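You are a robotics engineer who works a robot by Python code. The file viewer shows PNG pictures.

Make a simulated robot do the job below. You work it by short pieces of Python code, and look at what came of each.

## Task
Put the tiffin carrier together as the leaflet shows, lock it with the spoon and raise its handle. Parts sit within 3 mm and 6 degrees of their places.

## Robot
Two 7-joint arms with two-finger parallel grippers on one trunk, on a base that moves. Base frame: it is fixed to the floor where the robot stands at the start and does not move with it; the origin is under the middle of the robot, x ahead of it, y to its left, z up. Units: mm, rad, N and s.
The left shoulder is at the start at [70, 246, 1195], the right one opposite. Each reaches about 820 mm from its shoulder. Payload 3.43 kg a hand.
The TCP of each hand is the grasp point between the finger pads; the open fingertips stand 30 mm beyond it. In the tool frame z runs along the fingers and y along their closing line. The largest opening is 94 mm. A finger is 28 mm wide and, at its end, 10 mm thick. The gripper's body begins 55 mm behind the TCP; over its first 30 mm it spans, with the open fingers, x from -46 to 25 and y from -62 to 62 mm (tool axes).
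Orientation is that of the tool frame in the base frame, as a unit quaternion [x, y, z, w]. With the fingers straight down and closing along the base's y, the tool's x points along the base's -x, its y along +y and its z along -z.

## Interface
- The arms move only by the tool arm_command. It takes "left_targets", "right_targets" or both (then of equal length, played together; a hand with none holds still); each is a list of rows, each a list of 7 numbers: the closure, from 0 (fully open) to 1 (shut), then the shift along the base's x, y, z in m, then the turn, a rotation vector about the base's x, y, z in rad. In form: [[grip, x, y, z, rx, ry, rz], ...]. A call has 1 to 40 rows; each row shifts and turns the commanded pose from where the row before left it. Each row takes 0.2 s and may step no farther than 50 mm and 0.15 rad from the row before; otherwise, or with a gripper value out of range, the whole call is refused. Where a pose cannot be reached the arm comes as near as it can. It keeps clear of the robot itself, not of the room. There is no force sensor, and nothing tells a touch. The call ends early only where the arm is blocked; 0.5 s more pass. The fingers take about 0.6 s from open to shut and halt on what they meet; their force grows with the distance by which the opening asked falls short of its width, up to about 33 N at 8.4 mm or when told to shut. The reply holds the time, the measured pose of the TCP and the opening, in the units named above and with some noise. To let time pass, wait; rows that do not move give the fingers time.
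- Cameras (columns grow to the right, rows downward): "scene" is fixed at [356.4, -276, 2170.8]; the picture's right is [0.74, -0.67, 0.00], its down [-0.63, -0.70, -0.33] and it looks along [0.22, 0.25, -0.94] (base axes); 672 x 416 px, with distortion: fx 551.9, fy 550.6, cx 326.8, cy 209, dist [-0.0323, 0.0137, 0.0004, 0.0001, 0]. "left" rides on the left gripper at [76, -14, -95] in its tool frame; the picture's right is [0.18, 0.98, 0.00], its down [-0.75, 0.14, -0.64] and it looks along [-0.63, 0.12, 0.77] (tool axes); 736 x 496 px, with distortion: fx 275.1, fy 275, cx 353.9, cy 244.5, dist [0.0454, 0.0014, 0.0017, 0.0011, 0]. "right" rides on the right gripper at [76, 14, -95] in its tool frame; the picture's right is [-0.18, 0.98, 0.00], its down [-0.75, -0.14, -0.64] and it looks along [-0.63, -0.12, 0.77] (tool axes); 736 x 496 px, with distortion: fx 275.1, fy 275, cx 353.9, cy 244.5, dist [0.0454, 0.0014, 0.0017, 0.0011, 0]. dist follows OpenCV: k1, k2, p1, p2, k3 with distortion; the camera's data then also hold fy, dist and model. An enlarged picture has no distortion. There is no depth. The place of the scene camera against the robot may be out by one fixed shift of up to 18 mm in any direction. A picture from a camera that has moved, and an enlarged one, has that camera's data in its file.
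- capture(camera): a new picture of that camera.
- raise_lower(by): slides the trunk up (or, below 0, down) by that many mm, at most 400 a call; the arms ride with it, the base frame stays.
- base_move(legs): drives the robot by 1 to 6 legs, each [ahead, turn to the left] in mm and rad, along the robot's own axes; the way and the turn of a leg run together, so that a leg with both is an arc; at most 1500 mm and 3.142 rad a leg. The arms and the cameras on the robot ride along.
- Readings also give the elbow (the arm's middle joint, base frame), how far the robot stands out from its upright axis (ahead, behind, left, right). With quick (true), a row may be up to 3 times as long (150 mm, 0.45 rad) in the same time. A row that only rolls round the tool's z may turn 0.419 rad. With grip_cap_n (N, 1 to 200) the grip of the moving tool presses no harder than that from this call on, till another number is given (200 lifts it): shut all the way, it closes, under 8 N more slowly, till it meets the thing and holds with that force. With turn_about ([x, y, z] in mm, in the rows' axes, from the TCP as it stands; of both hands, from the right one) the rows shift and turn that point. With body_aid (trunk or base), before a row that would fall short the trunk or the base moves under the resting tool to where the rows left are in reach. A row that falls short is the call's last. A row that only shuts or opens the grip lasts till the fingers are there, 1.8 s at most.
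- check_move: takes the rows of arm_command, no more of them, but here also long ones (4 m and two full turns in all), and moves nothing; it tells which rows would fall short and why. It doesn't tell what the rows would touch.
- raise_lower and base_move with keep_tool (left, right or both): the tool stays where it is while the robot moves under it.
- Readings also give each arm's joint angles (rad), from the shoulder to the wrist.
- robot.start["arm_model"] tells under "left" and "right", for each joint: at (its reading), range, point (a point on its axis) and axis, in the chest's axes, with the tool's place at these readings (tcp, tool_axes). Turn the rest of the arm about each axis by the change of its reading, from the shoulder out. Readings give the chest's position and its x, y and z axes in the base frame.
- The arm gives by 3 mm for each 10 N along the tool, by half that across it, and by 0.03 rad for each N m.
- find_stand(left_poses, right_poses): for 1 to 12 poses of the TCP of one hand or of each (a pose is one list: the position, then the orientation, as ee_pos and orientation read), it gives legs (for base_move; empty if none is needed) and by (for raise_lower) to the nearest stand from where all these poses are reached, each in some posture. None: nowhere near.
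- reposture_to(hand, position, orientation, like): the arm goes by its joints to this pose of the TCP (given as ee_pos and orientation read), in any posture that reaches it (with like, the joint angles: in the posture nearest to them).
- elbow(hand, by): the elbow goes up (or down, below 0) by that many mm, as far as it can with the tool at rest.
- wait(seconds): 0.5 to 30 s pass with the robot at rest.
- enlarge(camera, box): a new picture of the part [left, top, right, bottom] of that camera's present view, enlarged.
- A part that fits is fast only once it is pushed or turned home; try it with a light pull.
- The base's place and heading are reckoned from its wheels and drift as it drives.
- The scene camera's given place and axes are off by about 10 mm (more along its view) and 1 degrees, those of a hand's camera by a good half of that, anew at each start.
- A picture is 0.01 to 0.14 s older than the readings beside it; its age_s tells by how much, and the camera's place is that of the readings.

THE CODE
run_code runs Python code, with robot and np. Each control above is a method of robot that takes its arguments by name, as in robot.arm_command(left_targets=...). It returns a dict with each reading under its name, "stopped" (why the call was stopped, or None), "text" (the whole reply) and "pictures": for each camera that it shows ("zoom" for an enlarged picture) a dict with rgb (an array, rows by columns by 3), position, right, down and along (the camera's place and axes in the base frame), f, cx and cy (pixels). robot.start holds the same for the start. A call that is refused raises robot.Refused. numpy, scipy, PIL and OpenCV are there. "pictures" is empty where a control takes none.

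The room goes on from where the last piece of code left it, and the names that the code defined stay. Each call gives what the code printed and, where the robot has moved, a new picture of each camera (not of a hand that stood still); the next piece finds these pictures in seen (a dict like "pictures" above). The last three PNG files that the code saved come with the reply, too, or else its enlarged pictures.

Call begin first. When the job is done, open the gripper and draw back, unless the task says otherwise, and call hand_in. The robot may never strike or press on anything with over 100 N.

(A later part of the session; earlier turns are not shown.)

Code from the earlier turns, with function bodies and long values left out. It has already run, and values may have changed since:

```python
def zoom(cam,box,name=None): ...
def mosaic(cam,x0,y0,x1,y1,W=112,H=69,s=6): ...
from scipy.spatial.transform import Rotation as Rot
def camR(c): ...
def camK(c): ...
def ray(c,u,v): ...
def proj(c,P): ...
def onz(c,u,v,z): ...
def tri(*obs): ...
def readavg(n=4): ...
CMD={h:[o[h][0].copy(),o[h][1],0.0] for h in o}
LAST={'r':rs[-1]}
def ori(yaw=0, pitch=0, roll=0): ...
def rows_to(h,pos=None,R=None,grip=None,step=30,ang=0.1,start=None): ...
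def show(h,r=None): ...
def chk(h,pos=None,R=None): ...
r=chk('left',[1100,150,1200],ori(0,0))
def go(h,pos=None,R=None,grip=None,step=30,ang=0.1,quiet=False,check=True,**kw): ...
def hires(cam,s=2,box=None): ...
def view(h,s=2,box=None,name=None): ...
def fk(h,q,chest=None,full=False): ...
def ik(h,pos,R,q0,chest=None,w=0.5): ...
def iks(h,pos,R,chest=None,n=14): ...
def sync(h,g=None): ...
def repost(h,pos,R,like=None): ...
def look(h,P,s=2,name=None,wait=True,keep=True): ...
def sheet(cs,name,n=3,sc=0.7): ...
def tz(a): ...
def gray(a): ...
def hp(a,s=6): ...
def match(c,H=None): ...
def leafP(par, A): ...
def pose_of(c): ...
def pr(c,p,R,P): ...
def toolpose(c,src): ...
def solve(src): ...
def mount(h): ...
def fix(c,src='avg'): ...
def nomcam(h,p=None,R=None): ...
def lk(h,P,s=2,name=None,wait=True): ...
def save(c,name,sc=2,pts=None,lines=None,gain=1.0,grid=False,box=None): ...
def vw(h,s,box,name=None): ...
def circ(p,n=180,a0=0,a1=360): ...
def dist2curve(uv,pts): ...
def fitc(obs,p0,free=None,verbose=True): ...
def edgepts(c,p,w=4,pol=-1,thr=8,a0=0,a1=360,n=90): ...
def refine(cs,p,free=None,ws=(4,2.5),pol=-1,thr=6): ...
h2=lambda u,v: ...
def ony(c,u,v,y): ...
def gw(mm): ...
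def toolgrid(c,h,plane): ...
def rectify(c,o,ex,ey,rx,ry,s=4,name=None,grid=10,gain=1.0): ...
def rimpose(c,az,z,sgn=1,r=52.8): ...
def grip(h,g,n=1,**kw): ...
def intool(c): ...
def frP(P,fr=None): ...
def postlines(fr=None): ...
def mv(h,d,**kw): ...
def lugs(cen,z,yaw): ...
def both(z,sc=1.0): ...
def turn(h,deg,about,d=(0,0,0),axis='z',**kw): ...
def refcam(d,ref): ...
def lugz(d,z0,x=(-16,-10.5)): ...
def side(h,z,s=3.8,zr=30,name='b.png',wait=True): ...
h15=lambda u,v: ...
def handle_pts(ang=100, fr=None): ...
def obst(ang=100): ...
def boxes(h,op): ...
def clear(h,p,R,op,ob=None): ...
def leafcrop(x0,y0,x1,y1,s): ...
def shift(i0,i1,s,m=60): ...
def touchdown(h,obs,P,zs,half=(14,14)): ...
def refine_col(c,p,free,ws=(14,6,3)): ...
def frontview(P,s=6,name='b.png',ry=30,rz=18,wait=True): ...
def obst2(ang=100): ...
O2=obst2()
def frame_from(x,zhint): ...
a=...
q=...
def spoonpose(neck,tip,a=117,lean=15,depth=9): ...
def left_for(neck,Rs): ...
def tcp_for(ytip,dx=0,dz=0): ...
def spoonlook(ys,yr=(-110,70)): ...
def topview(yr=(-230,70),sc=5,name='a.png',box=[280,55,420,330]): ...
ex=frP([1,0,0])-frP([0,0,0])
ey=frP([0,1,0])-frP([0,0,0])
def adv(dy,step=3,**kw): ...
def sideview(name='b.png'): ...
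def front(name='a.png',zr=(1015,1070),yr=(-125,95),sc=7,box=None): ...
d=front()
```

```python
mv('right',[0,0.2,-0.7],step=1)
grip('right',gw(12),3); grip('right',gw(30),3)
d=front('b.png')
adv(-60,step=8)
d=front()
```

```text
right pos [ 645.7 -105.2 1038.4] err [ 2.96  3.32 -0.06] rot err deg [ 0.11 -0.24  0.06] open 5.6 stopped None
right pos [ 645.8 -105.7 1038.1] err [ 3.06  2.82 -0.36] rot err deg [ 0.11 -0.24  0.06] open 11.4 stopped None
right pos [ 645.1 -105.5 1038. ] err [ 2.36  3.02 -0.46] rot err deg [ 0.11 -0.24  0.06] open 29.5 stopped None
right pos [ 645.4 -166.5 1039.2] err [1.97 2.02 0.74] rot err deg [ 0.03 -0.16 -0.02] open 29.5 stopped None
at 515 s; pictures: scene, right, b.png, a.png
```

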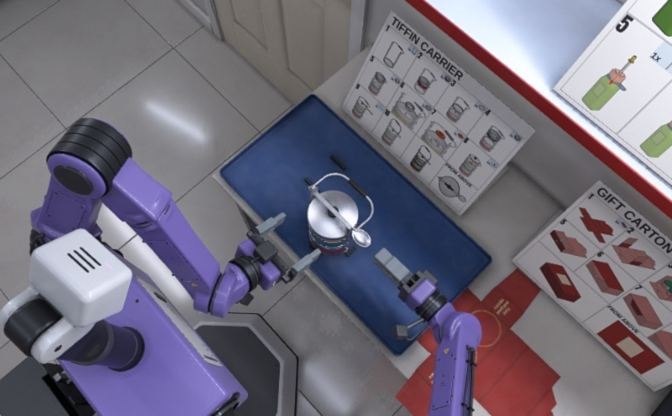

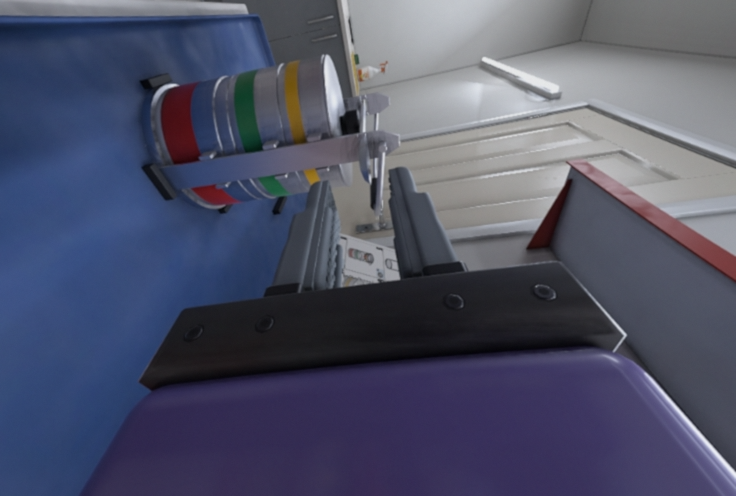

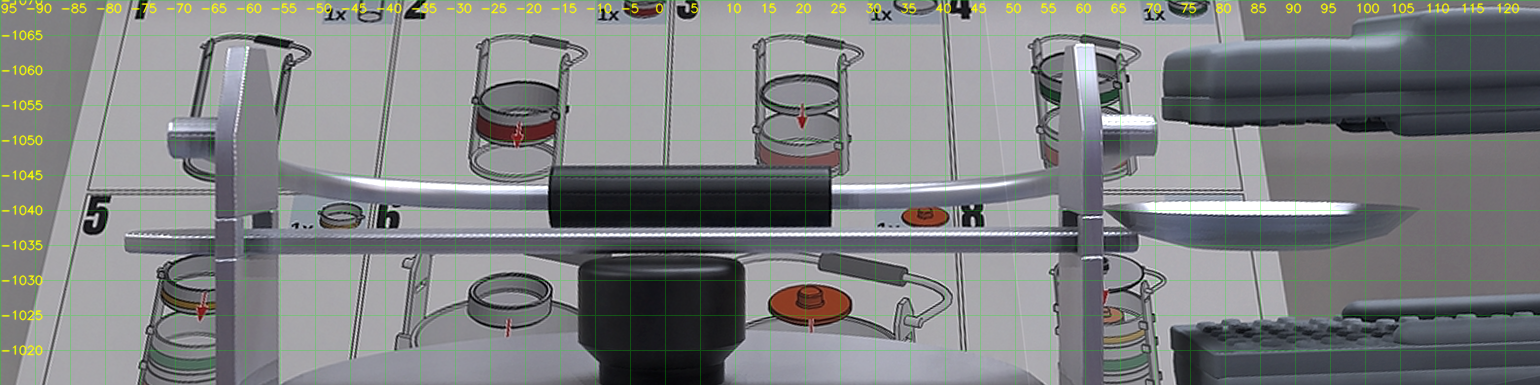

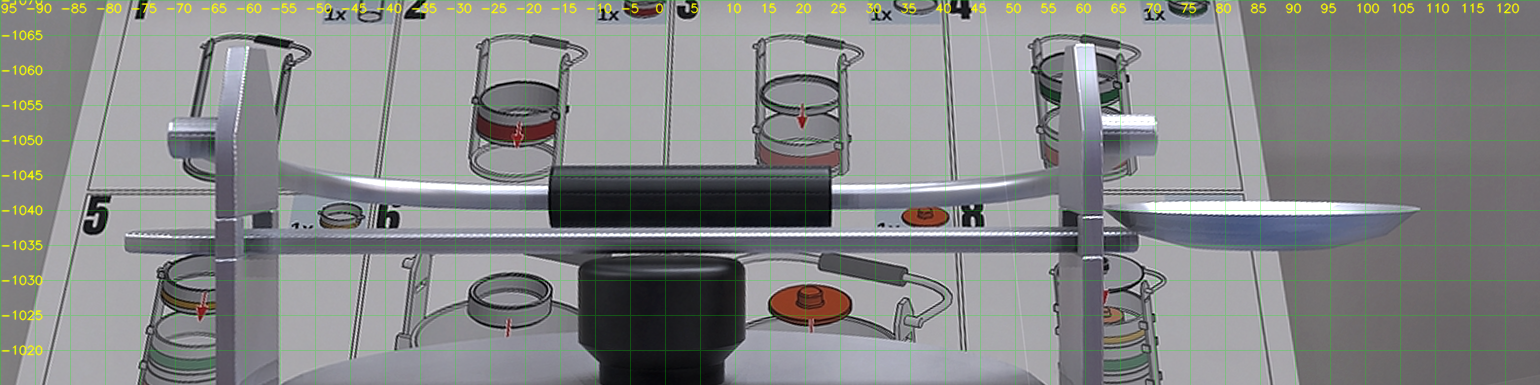

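```python
go('left',[520,120,1130],ori(-30,45),quiet=True)
go('left',[660,200,1110],ori(-90,50))
CMD['right'][0]=CMD['right'][0]+[1.0,1.2,0]
def hpose(ang,ytcp=-38,rad=78,tan=0):
    t=np.radians(ang); er=np.array([np.sin(t),0,np.cos(t)]); et=np.array([np.cos(t),0,-np.sin(t)])
    Rz=Rot.from_euler('z',0.65,degrees=True); x=-er; z=np.array([0,1.,0])
    return frP(rad*er+tan*et+[0,ytcp,1050.5])+[0.3,0,0],Rz*Rot.from_matrix(np.c_[x,np.cross(z,x),z])
P,r=O2; nh=len(handle_pts()[0]); a=np.radians(np.arange(0,360,10))
Sp=frP(np.vstack([np.c_[15*np.cos(a),-86+22.5*np.sin(a),np.full(len(a),1039)],[[x,y,1036] for x in(-5,5) for y in range(-64,77,5)]]))
O3=(np.vstack([P[nh:],Sp]),np.r_[r[nh:],np.full(len(Sp),2)])
q=LAST['r']['right_joint angles']
for ang in(100,80,60,40,20,0):
    p,R=hpose(ang); qq=ik('right',p,R,q); print(ang,p,clear('right',p,R,20,O3),qq[0],round(qq[2],2))
print([clear('right',*hpose(100,y),22,O3) for y in(-170,-130,-100,-70,-38)],[clear('right',*hpose(0,y),30,O3) for y in(-170,-130,-100,-70,-38)])
d=lk('left',[680,0,1070],3.5); save(d,'a.png',1.5,lines=[handle_pts(100)[0]])
```

```text
Traceback (most recent call last):
  File "code95", line 1, in <module>
    go('left',[520,120,1130],ori(-30,45),quiet=True)
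    ~~^^^^^^^^^^^^^^^^^^^^^^^^^^^^^^^^^^^^^^^^^^^^^^
  File "code8", line 6, in go
    if not t.startswith('every row'): raise Exception('check: '+t)
                                      ^^^^^^^^^^^^^^^^^^^^^^^^^^^^
Exception: check: left hand would fall short: row 2, 3, 4, 5 (row 2: joint 4 at its end (1 is at the shoulder); short by 23.0 mm and 0.105 rad; the last pose is in reach with the trunk moved by -100.0 mm; with body_aid the robot looks for a place from which the rows are in reach)
at 515 s; pictures: scene
```

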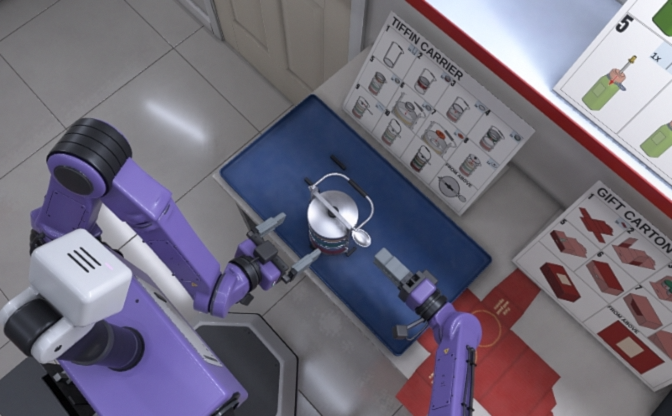

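```python
go('left',[520,30,1120],ori(0,25),quiet=True)
go('left',[560,110,1160],ori(-45,10),quiet=True)
go('left',[640,200,1150],ori(-80,25),quiet=True)
go('left',[660,200,1110],ori(-90,50))
CMD['right'][0]=CMD['right'][0]+[1.0,1.2,0]
def hpose(ang,ytcp=-38,rad=78,tan=0):
    t=np.radians(ang); er=np.array([np.sin(t),0,np.cos(t)]); et=np.array([np.cos(t),0,-np.sin(t)])
    Rz=Rot.from_euler('z',0.65,degrees=True); x=-er; z=np.array([0,1.,0])
    return frP(rad*er+tan*et+[0,ytcp,1050.5])+[0.3,0,0],Rz*Rot.from_matrix(np.c_[x,np.cross(z,x),z])
P,r=O2; nh=len(handle_pts()[0]); a=np.radians(np.arange(0,360,10))
Sp=frP(np.vstack([np.c_[15*np.cos(a),-86+22.5*np.sin(a),np.full(len(a),1039)],[[x,y,1036] for x in(-5,5) for y in range(-64,77,5)]]))
O3=(np.vstack([P[nh:],Sp]),np.r_[r[nh:],np.full(len(Sp),2)])
q=LAST['r']['right_joint angles']
for ang in(100,80,60,40,20,0):
    p,R=hpose(ang); qq=ik('right',p,R,q); print(ang,p,clear('right',p,R,20,O3),qq[0],round(qq[2],2))
print([clear('right',*hpose(100,y),22,O3) for y in(-170,-130,-100,-70,-38)],[clear('right',*hpose(0,y),30,O3) for y in(-170,-130,-100,-70,-38)])
d=lk('left',[680,0,1070],3.5); save(d,'a.png',1.5,lines=[handle_pts(100)[0]])
```

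```text
left pos [ 662.5  201.2 1109.8] err [ 2.5  1.2 -0.2] rot err deg [-0.01 -0.29  0.14] open 93.4 stopped None
100 [ 721.08  -39.76 1036.96] (np.float64(7.8), 'f-') [ 1.6   0.58  1.04  1.27  0.85 -1.21 -0.07] 0.98
80 [ 721.08  -39.76 1064.04] (np.float64(25.1), 'cam') [ 1.65  0.61  1.05  1.32  0.83 -1.18 -0.38] 1.01
60 [ 711.81  -39.85 1089.5 ] (np.float64(24.4), 'cam') [ 1.7   0.66  1.06  1.4   0.79 -1.13 -0.71] 1.06
40 [ 694.4   -40.02 1110.25] (np.float64(23.4), 'cam') [ 1.73  0.73  1.1   1.52  0.72 -1.06 -1.04] 1.0
20 [ 670.94  -40.24 1123.8 ] (np.float64(22.8), 'cam') [ 1.72  0.82  1.17  1.65  0.62 -0.97 -1.37] 0.87
0 [ 644.26  -40.5  1128.5 ] (np.float64(22.5), 'cam') [ 1.64  0.91  1.3   1.77  0.47 -0.88 -1.66] 0.74
[(np.float64(62.3), 'f-'), (np.float64(46.8), 'f-'), (np.float64(37.3), 'f-'), (np.float64(17.6), 'f-'), (np.float64(7.0), 'f-')] [(np.float64(80.8), 'f+'), (np.float64(64.8), 'f+'), (np.float64(52.1), 'f+'), (np.float64(49.9), 'F+'), (np.float64(22.5), 'cam')]
at 523 s; pictures: scene, left, a.png
```

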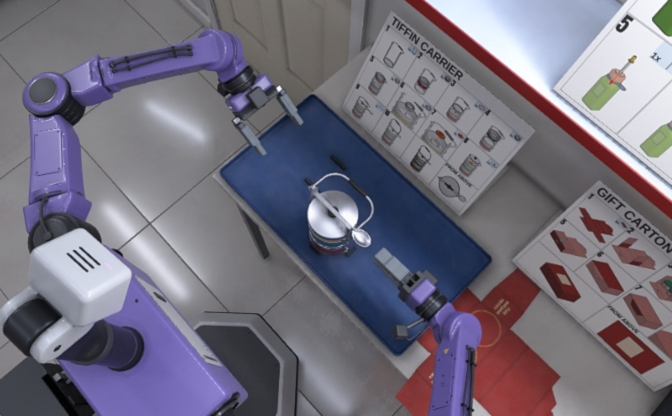

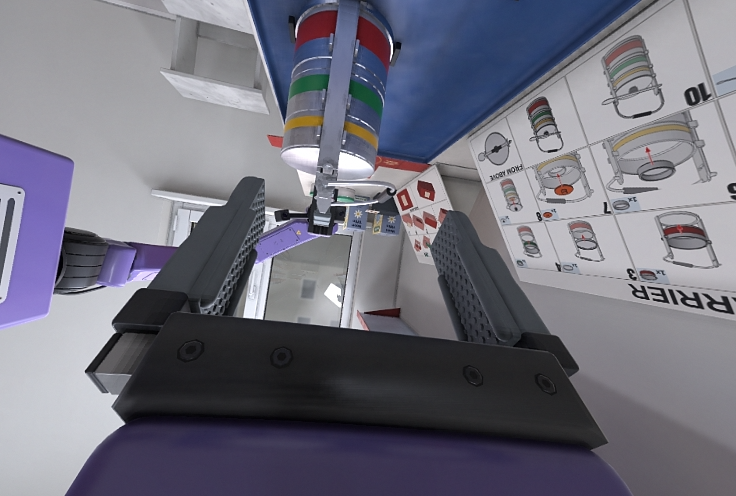

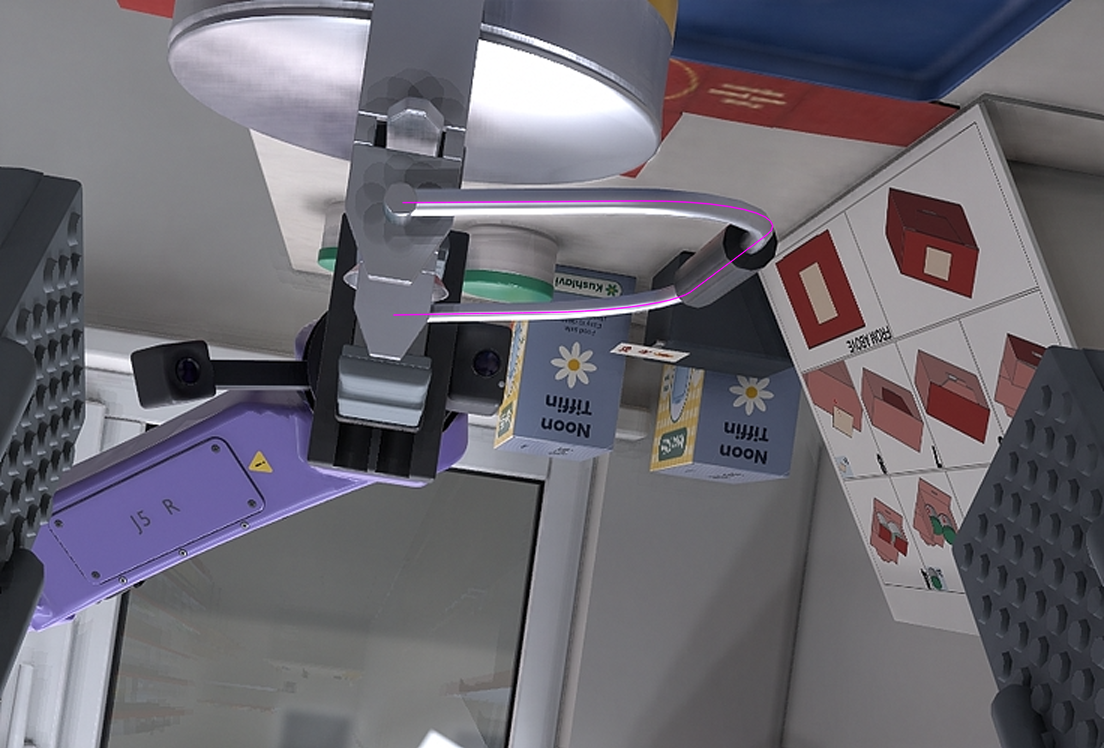

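```python
go('right',*hpose(100,-170),grip=gw(22),step=15,quiet=True)
go('right',*hpose(100,-110),step=10,quiet=True)
go('right',*hpose(100,-38),step=6)
def hview(name='a.png'):
    d=lk('left',[672,20,1085],3.3)
    rectify(d,frP([0,25,1050.5]),ex,[0,0,-1],(-35,105),(-100,45),7,name,10,1.2); return d
d=hview()
```

```text
right pos [ 722.   -39.9 1037.3] err [ 0.92 -0.14  0.34] rot err deg [ 0.16 -0.34  0.23] open 21.9 stopped None
at 530 s; pictures: scene, right, a.png
```

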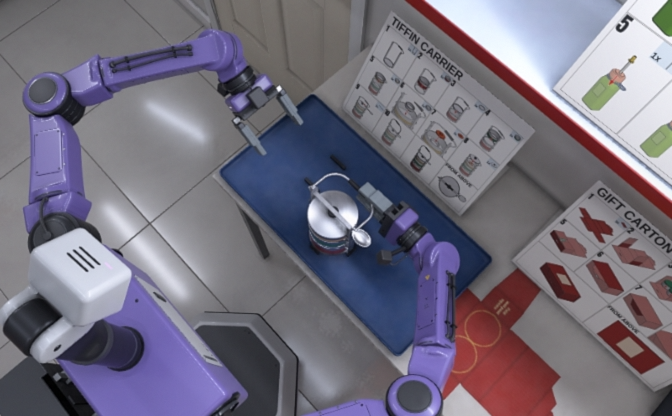

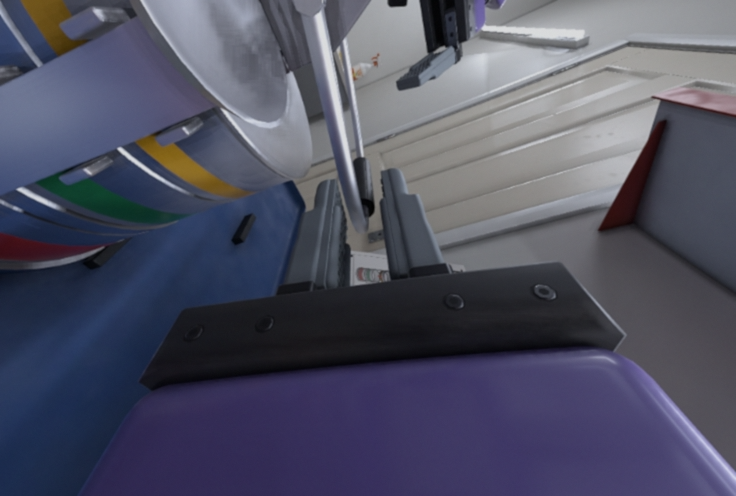

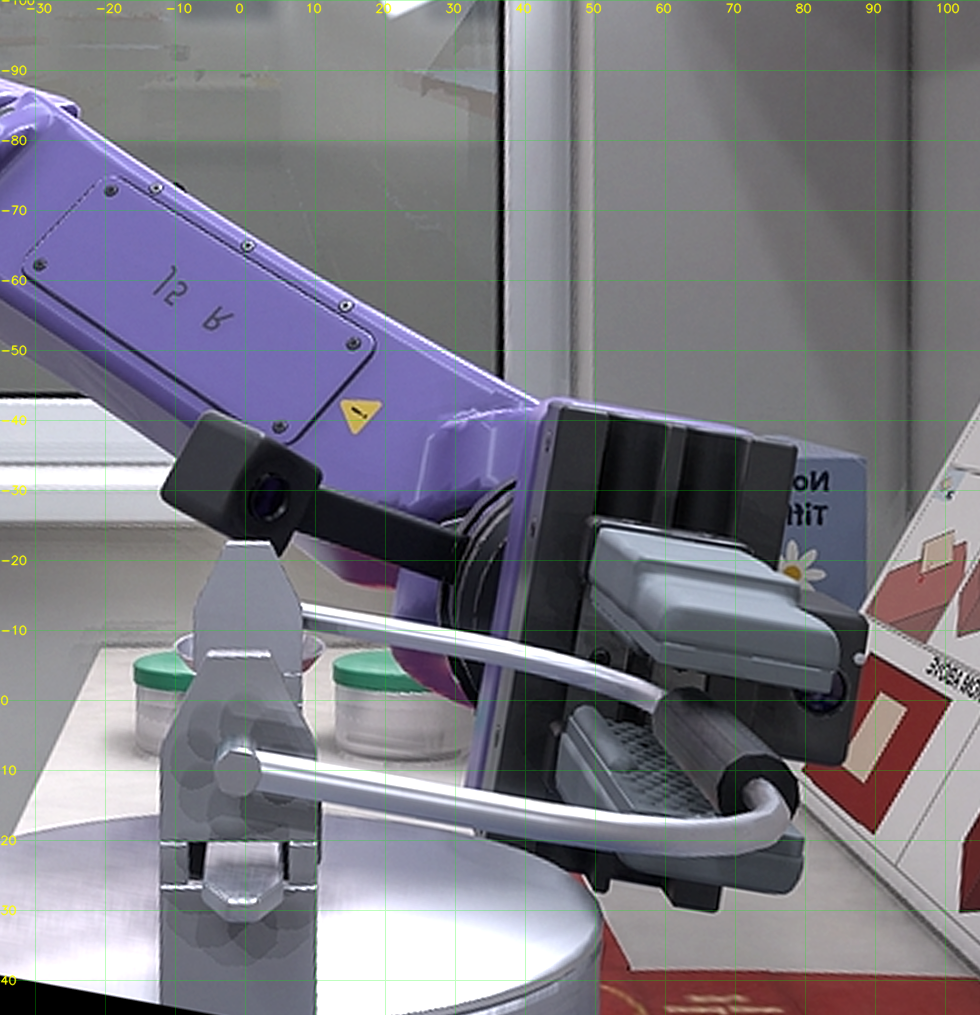

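```python
def arc(a0,a1,da=1.5):
    n=int(np.ceil(abs(a1-a0)/da)); rows=[]; cur=list(CMD['right'])
    for a in np.linspace(a0,a1,n+1)[1:]:
        rr,cur=rows_to('right',*hpose(a),None,50,0.15,start=cur); rows+=[[float(x) for x in r] for r in rr]
    t=robot.check_move(right_targets=rows)['text']; assert t.startswith('every'),t
    r=robot.arm_command(right_targets=rows); LAST['r']=r; CMD['right']=cur; show('right'); assert not r['stopped']
grip('right',gw(15),3)
arc(100,65)
d=hview()
```

```text
right pos [ 722.3  -39.8 1037.1] err [ 1.22 -0.04  0.14] rot err deg [-0.   -0.34  0.25] open 14.6 stopped None
right pos [ 716.8  -39.4 1083.4] err [ 1.85  0.42 -0.06] rot err deg [ 0.04 -0.24 -0.06] open 14.7 stopped None
at 537 s; pictures: scene, right, a.png
```

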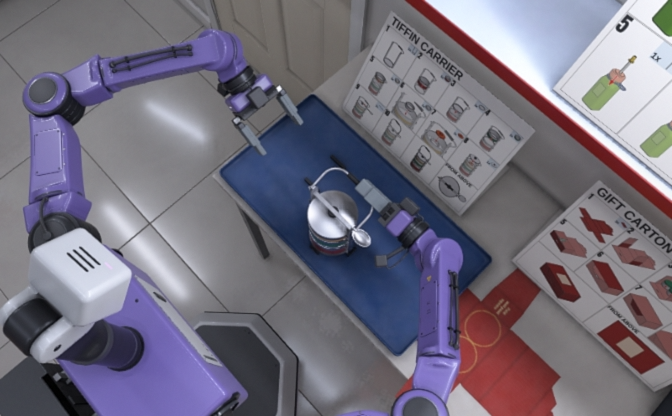

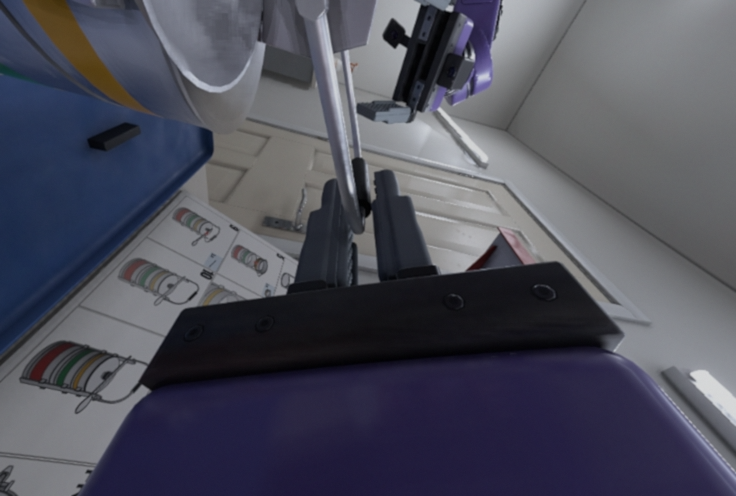

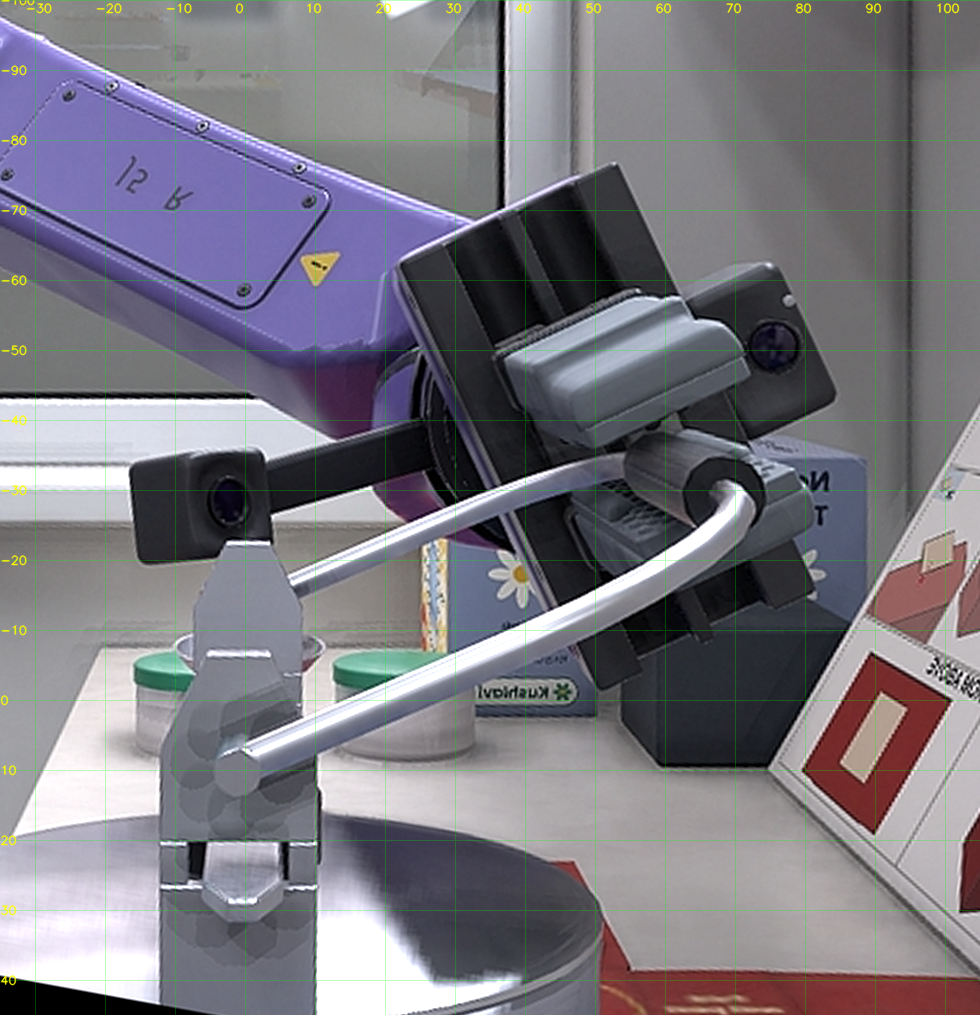

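```python
arc(65,30); arc(30,5,1.0)
d=hview()
```

```text
right pos [ 683.8  -38.7 1117.5] err [ 0.54  1.42 -0.55] rot err deg [ 0.04 -0.31 -0.07] open 14.7 stopped None
right pos [ 652.7  -37.8 1127.9] err [ 1.64  2.63 -0.3 ] rot err deg [ 0.04 -0.18  0.15] open 14.6 stopped None
at 549 s; pictures: scene, right, a.png
```

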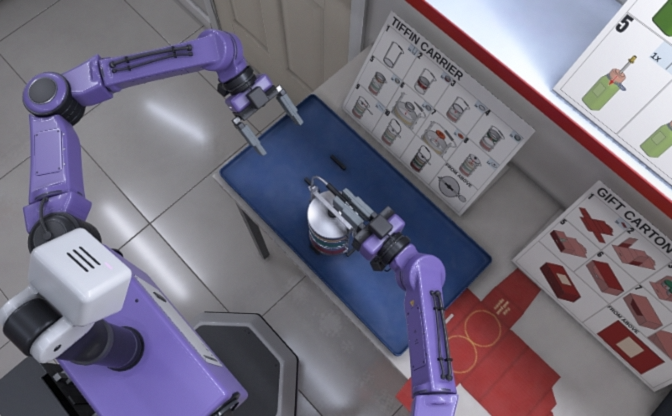

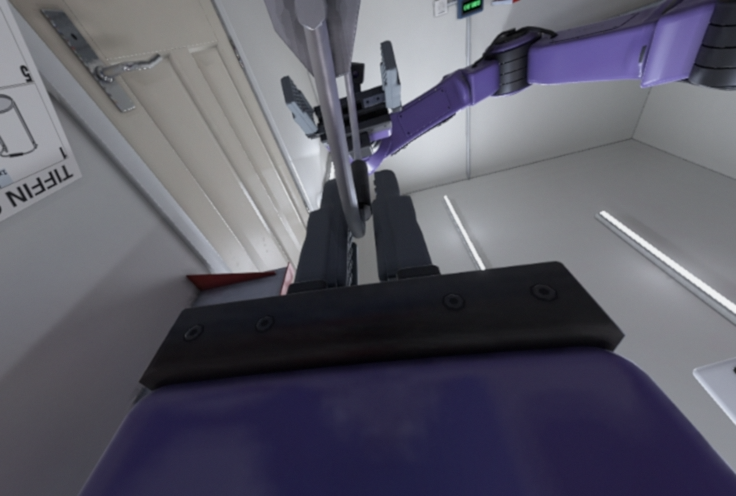

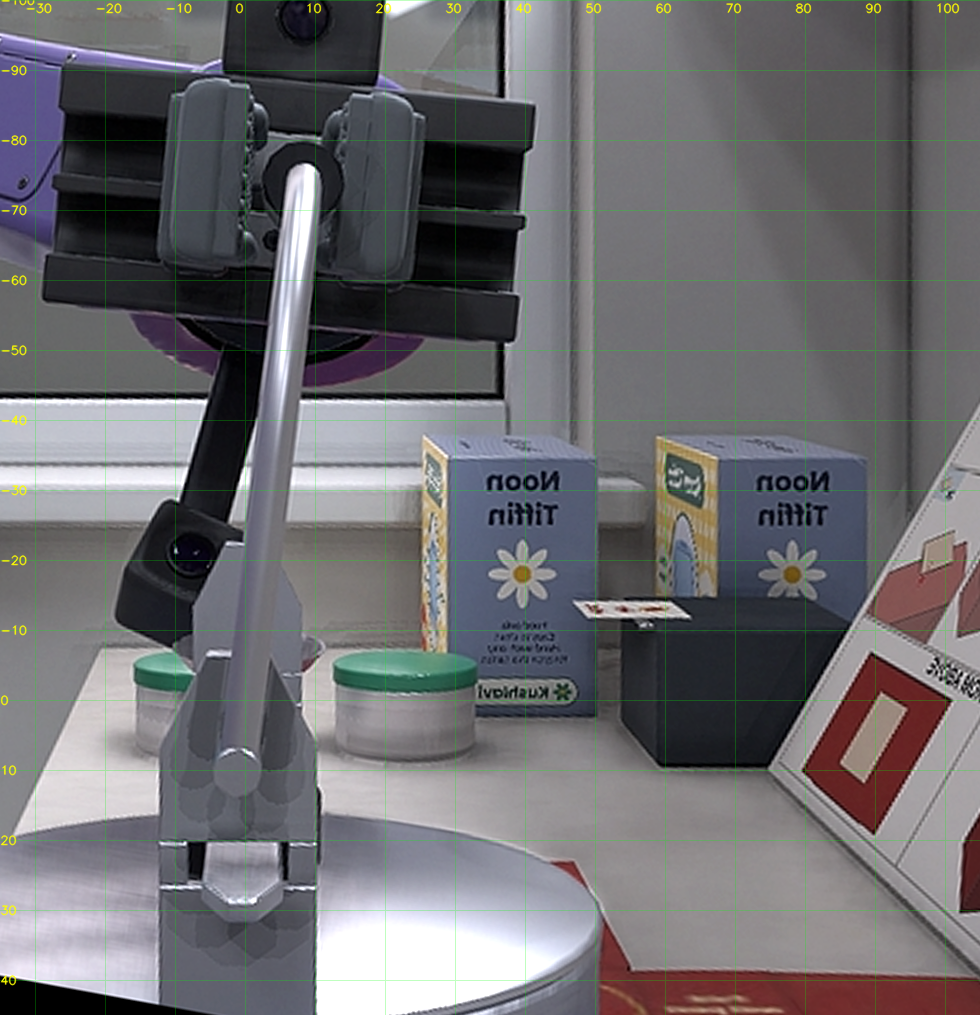

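```python
arc(5,0,0.7)
hview()
```

```text
right pos [ 646.4  -38.8 1129.1] err [2.14 1.7  0.6 ] rot err deg [-0.17  0.17 -0.02] open 14.6 stopped None
at 551 s; pictures: scene, right, a.png
```

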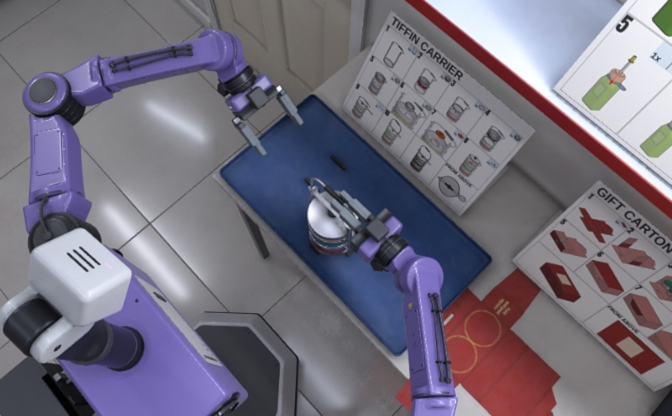

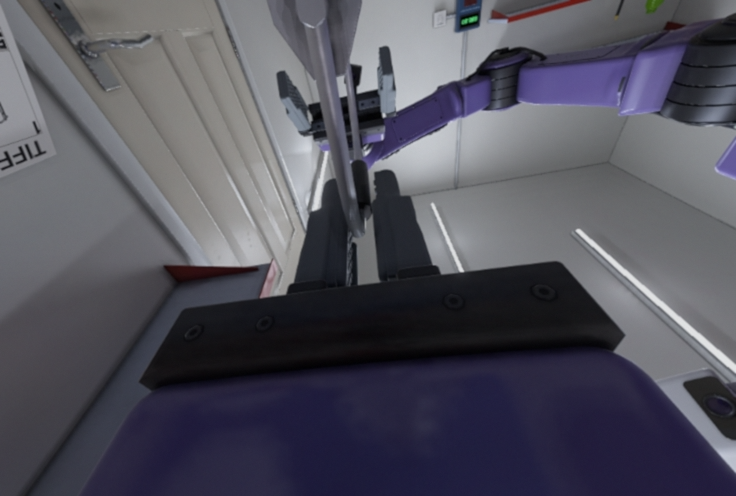

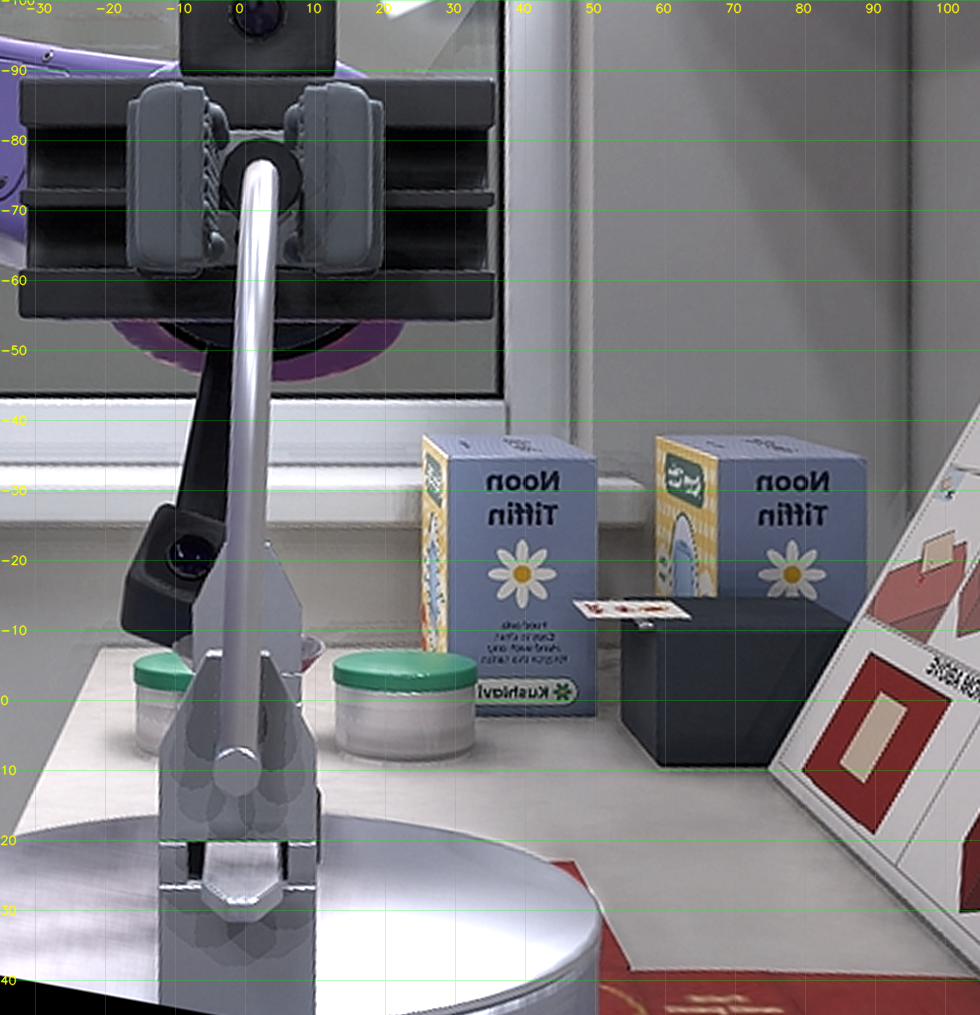

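```python
arc(0,-1.4,0.5)
hview()
```

```text
right pos [ 641.4  -37.8 1127.8] err [-0.96  2.72 -0.68] rot err deg [-0.12  0.02  0.15] open 14.6 stopped None
at 553 s; pictures: scene, right, a.png
```

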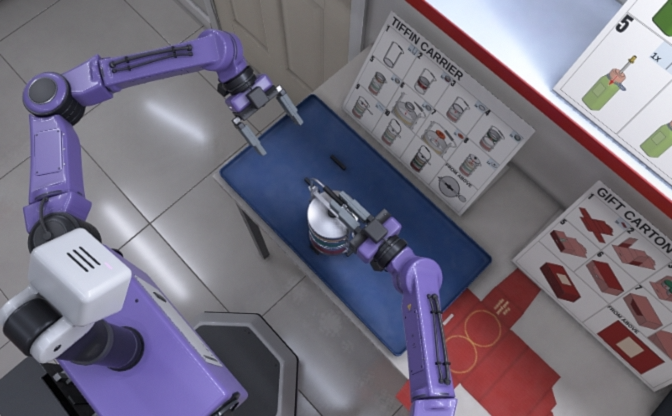

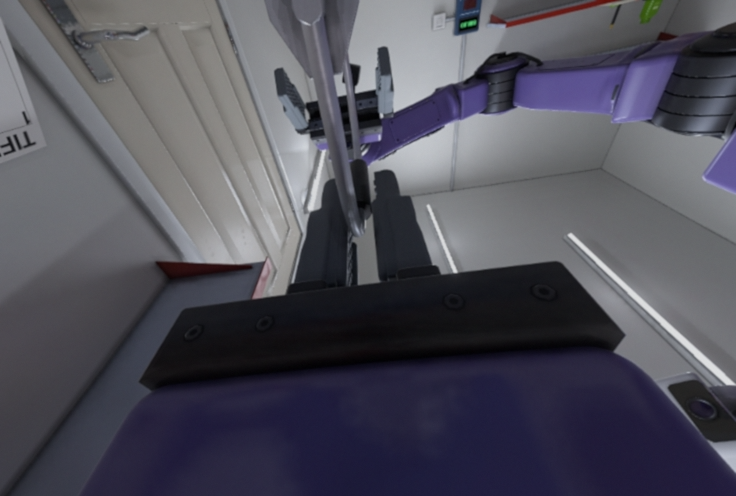

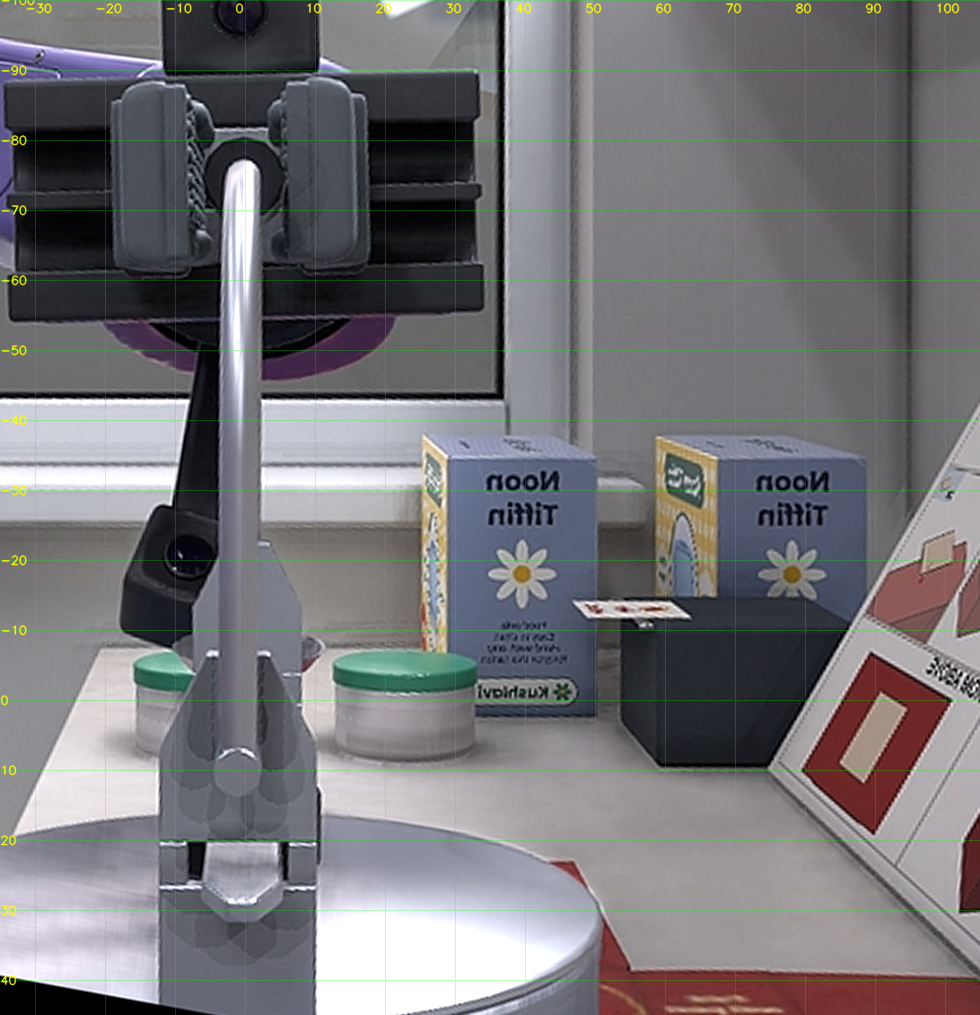

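```python
grip('right',gw(30),3)
robot.wait(seconds=2)
hview()
```

```text
right pos [ 641.5  -37.8 1127.9] err [-0.86  2.72 -0.58] rot err deg [-0.12  0.02  0.15] open 29.6 stopped None
at 556 s; pictures: scene, right, a.png
```

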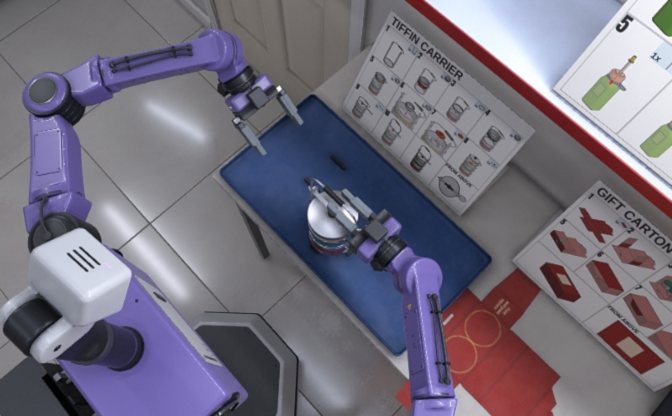

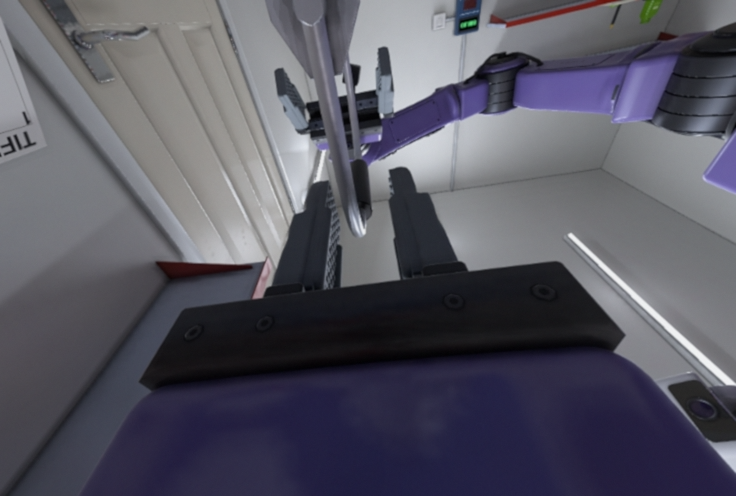

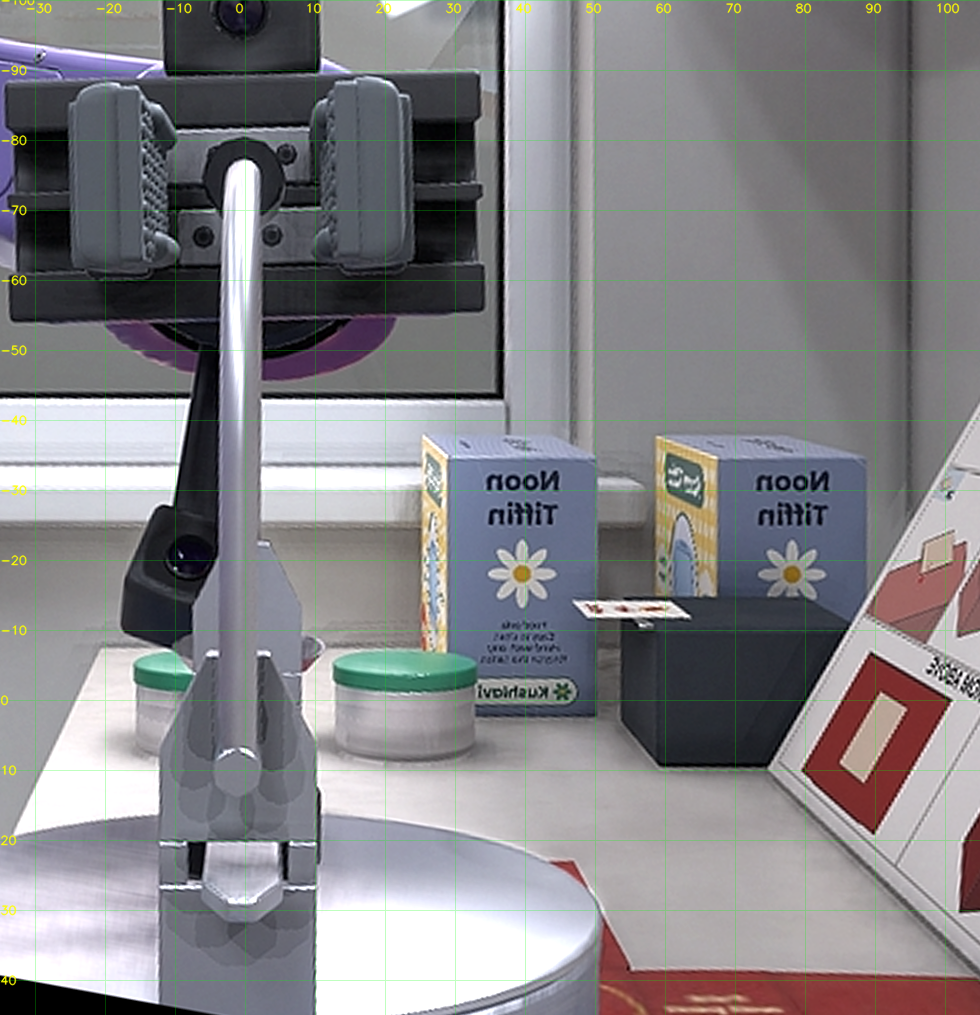

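```python
go('right',*hpose(-1.4,-100),step=8)
go('right',*hpose(-1.4,-175),step=10)
hview()
```

```text
right pos [ 644.3 -100.3 1127.5] err [ 1.35  2.21 -0.98] rot err deg [-0.12 -0.09  0.04] open 29.6 stopped None
right pos [ 644.4 -176.3 1127.7] err [ 0.73  1.21 -0.78] rot err deg [-0.12  0.02 -0.08] open 29.6 stopped None
at 561 s; pictures: scene, right, a.png
```

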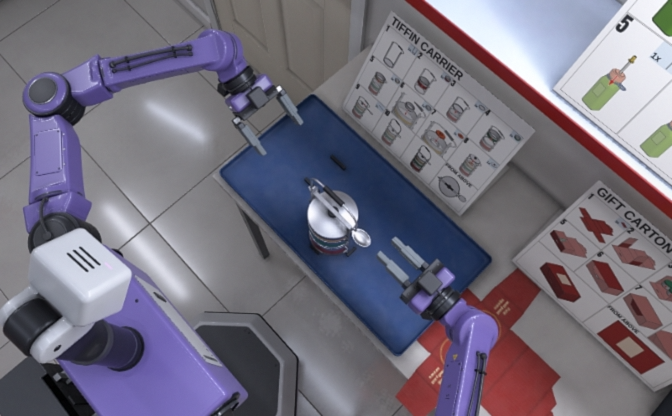

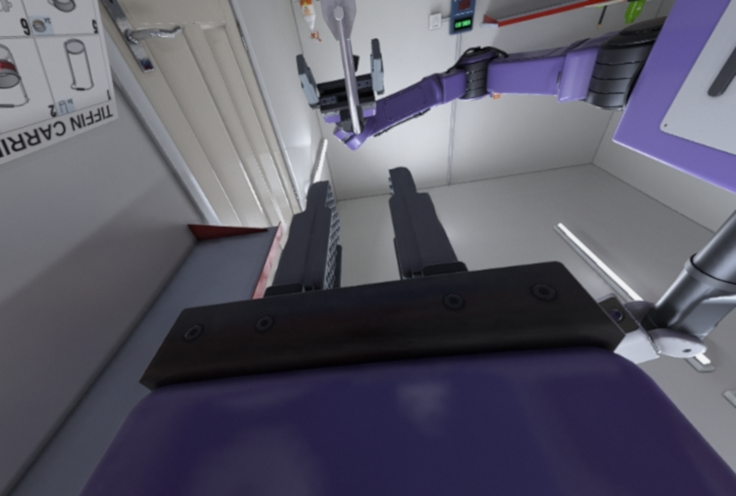

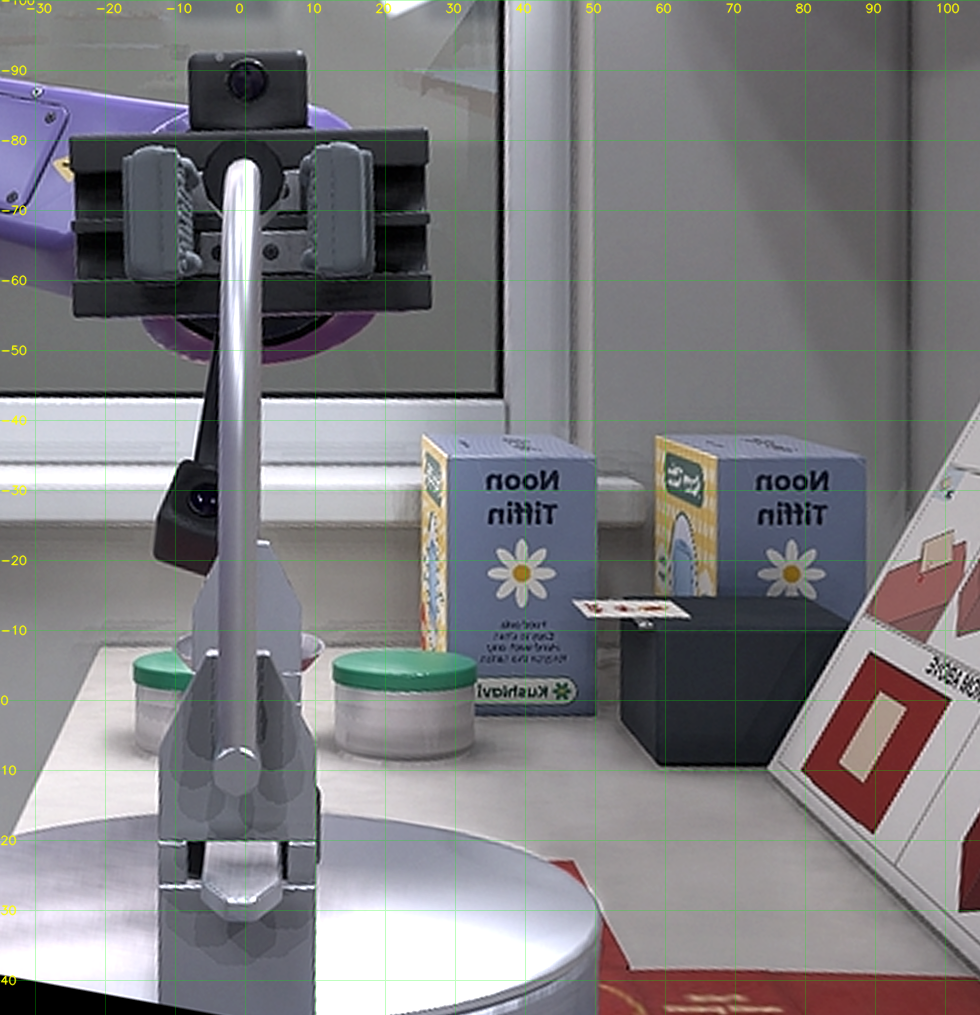

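```python
p,R=hpose(-1.4,-240)
go('right',p+[-20,0,50],R,grip=0,step=15)
from PIL import Image
r=robot.enlarge(camera='scene',box=[280,135,400,270]); Image.fromarray(r['pictures']['zoom']['rgb']).save('a.png')
r=robot.enlarge(camera='scene',box=[335,10,545,220]); Image.fromarray(r['pictures']['zoom']['rgb']).save('b.png')
r=robot.capture(camera='left'); Image.fromarray(r['pictures']['left']['rgb']).save('c.png')
```

```text
right pos [ 625.3 -239.4 1178.1] err [ 1.    3.11 -0.38] rot err deg [-0.23 -0.09 -0.31] open 93.5 stopped None
at 563 s; pictures: scene, right, a.png, b.png, c.png
```

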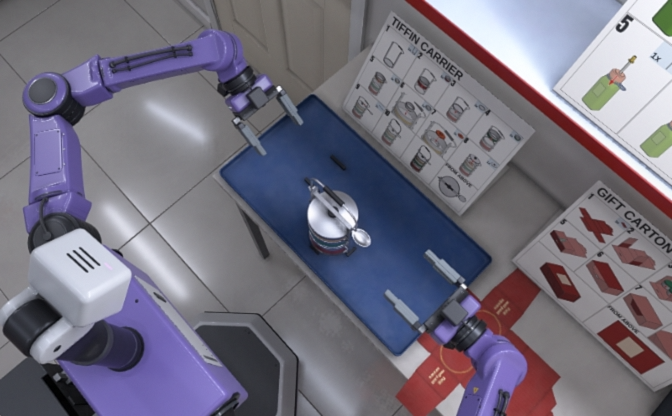

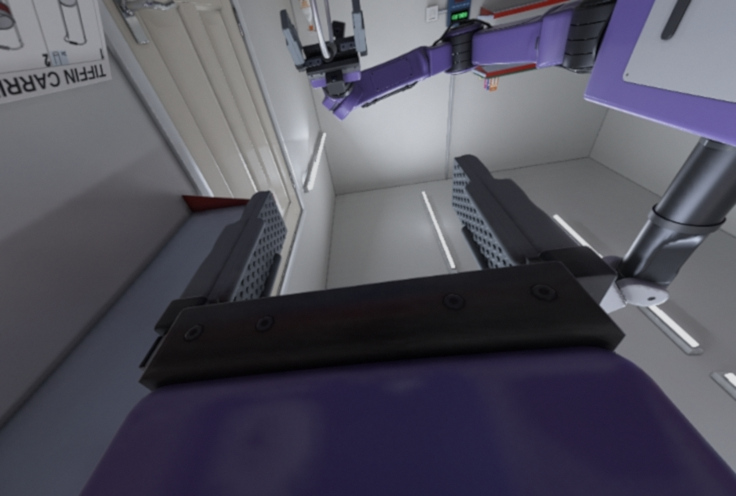

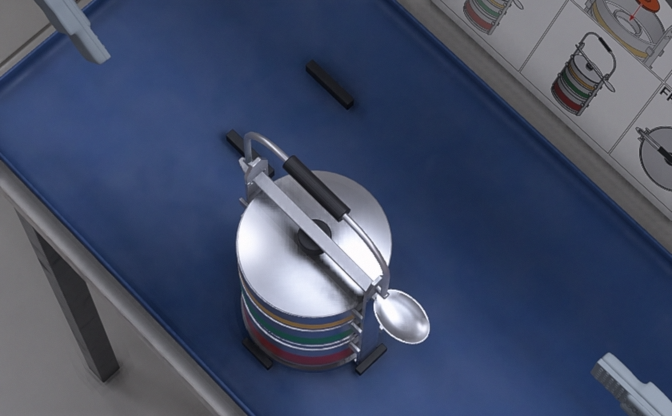

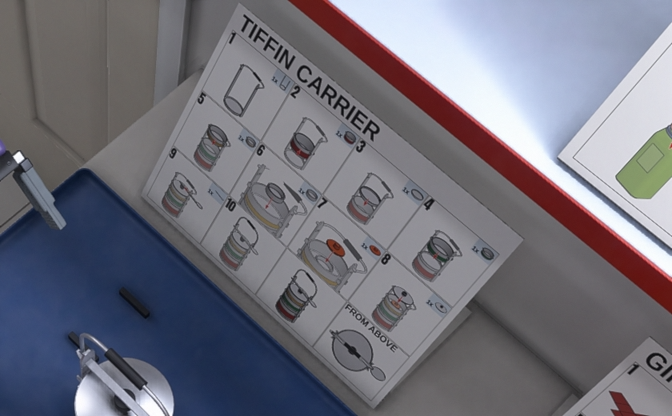

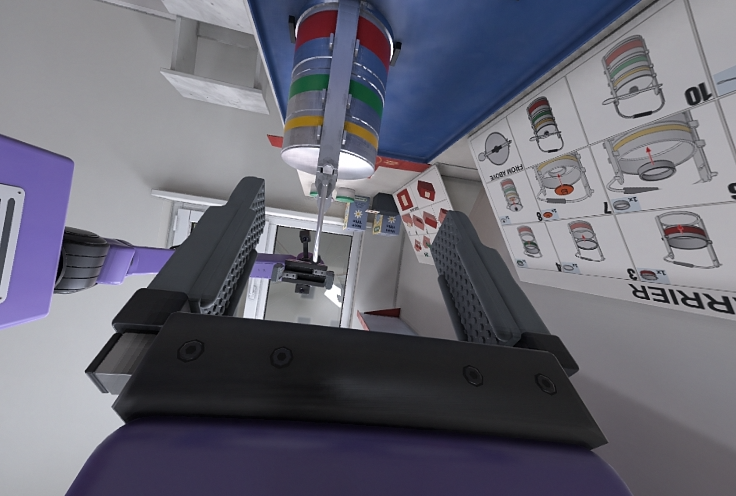

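```python
robot.wait(seconds=10)
hview('a.png')
r=robot.enlarge(camera='left',box=[240,0,440,280]); Image.fromarray(r['pictures']['zoom']['rgb'][::-1,::-1]).save('b.png')
r=robot.enlarge(camera='left',box=[470,10,700,180]); Image.fromarray(r['pictures']['zoom']['rgb'][::-1,::-1]).save('c.png')
```

```text
at 574 s; pictures: scene, a.png, b.png, c.png
```

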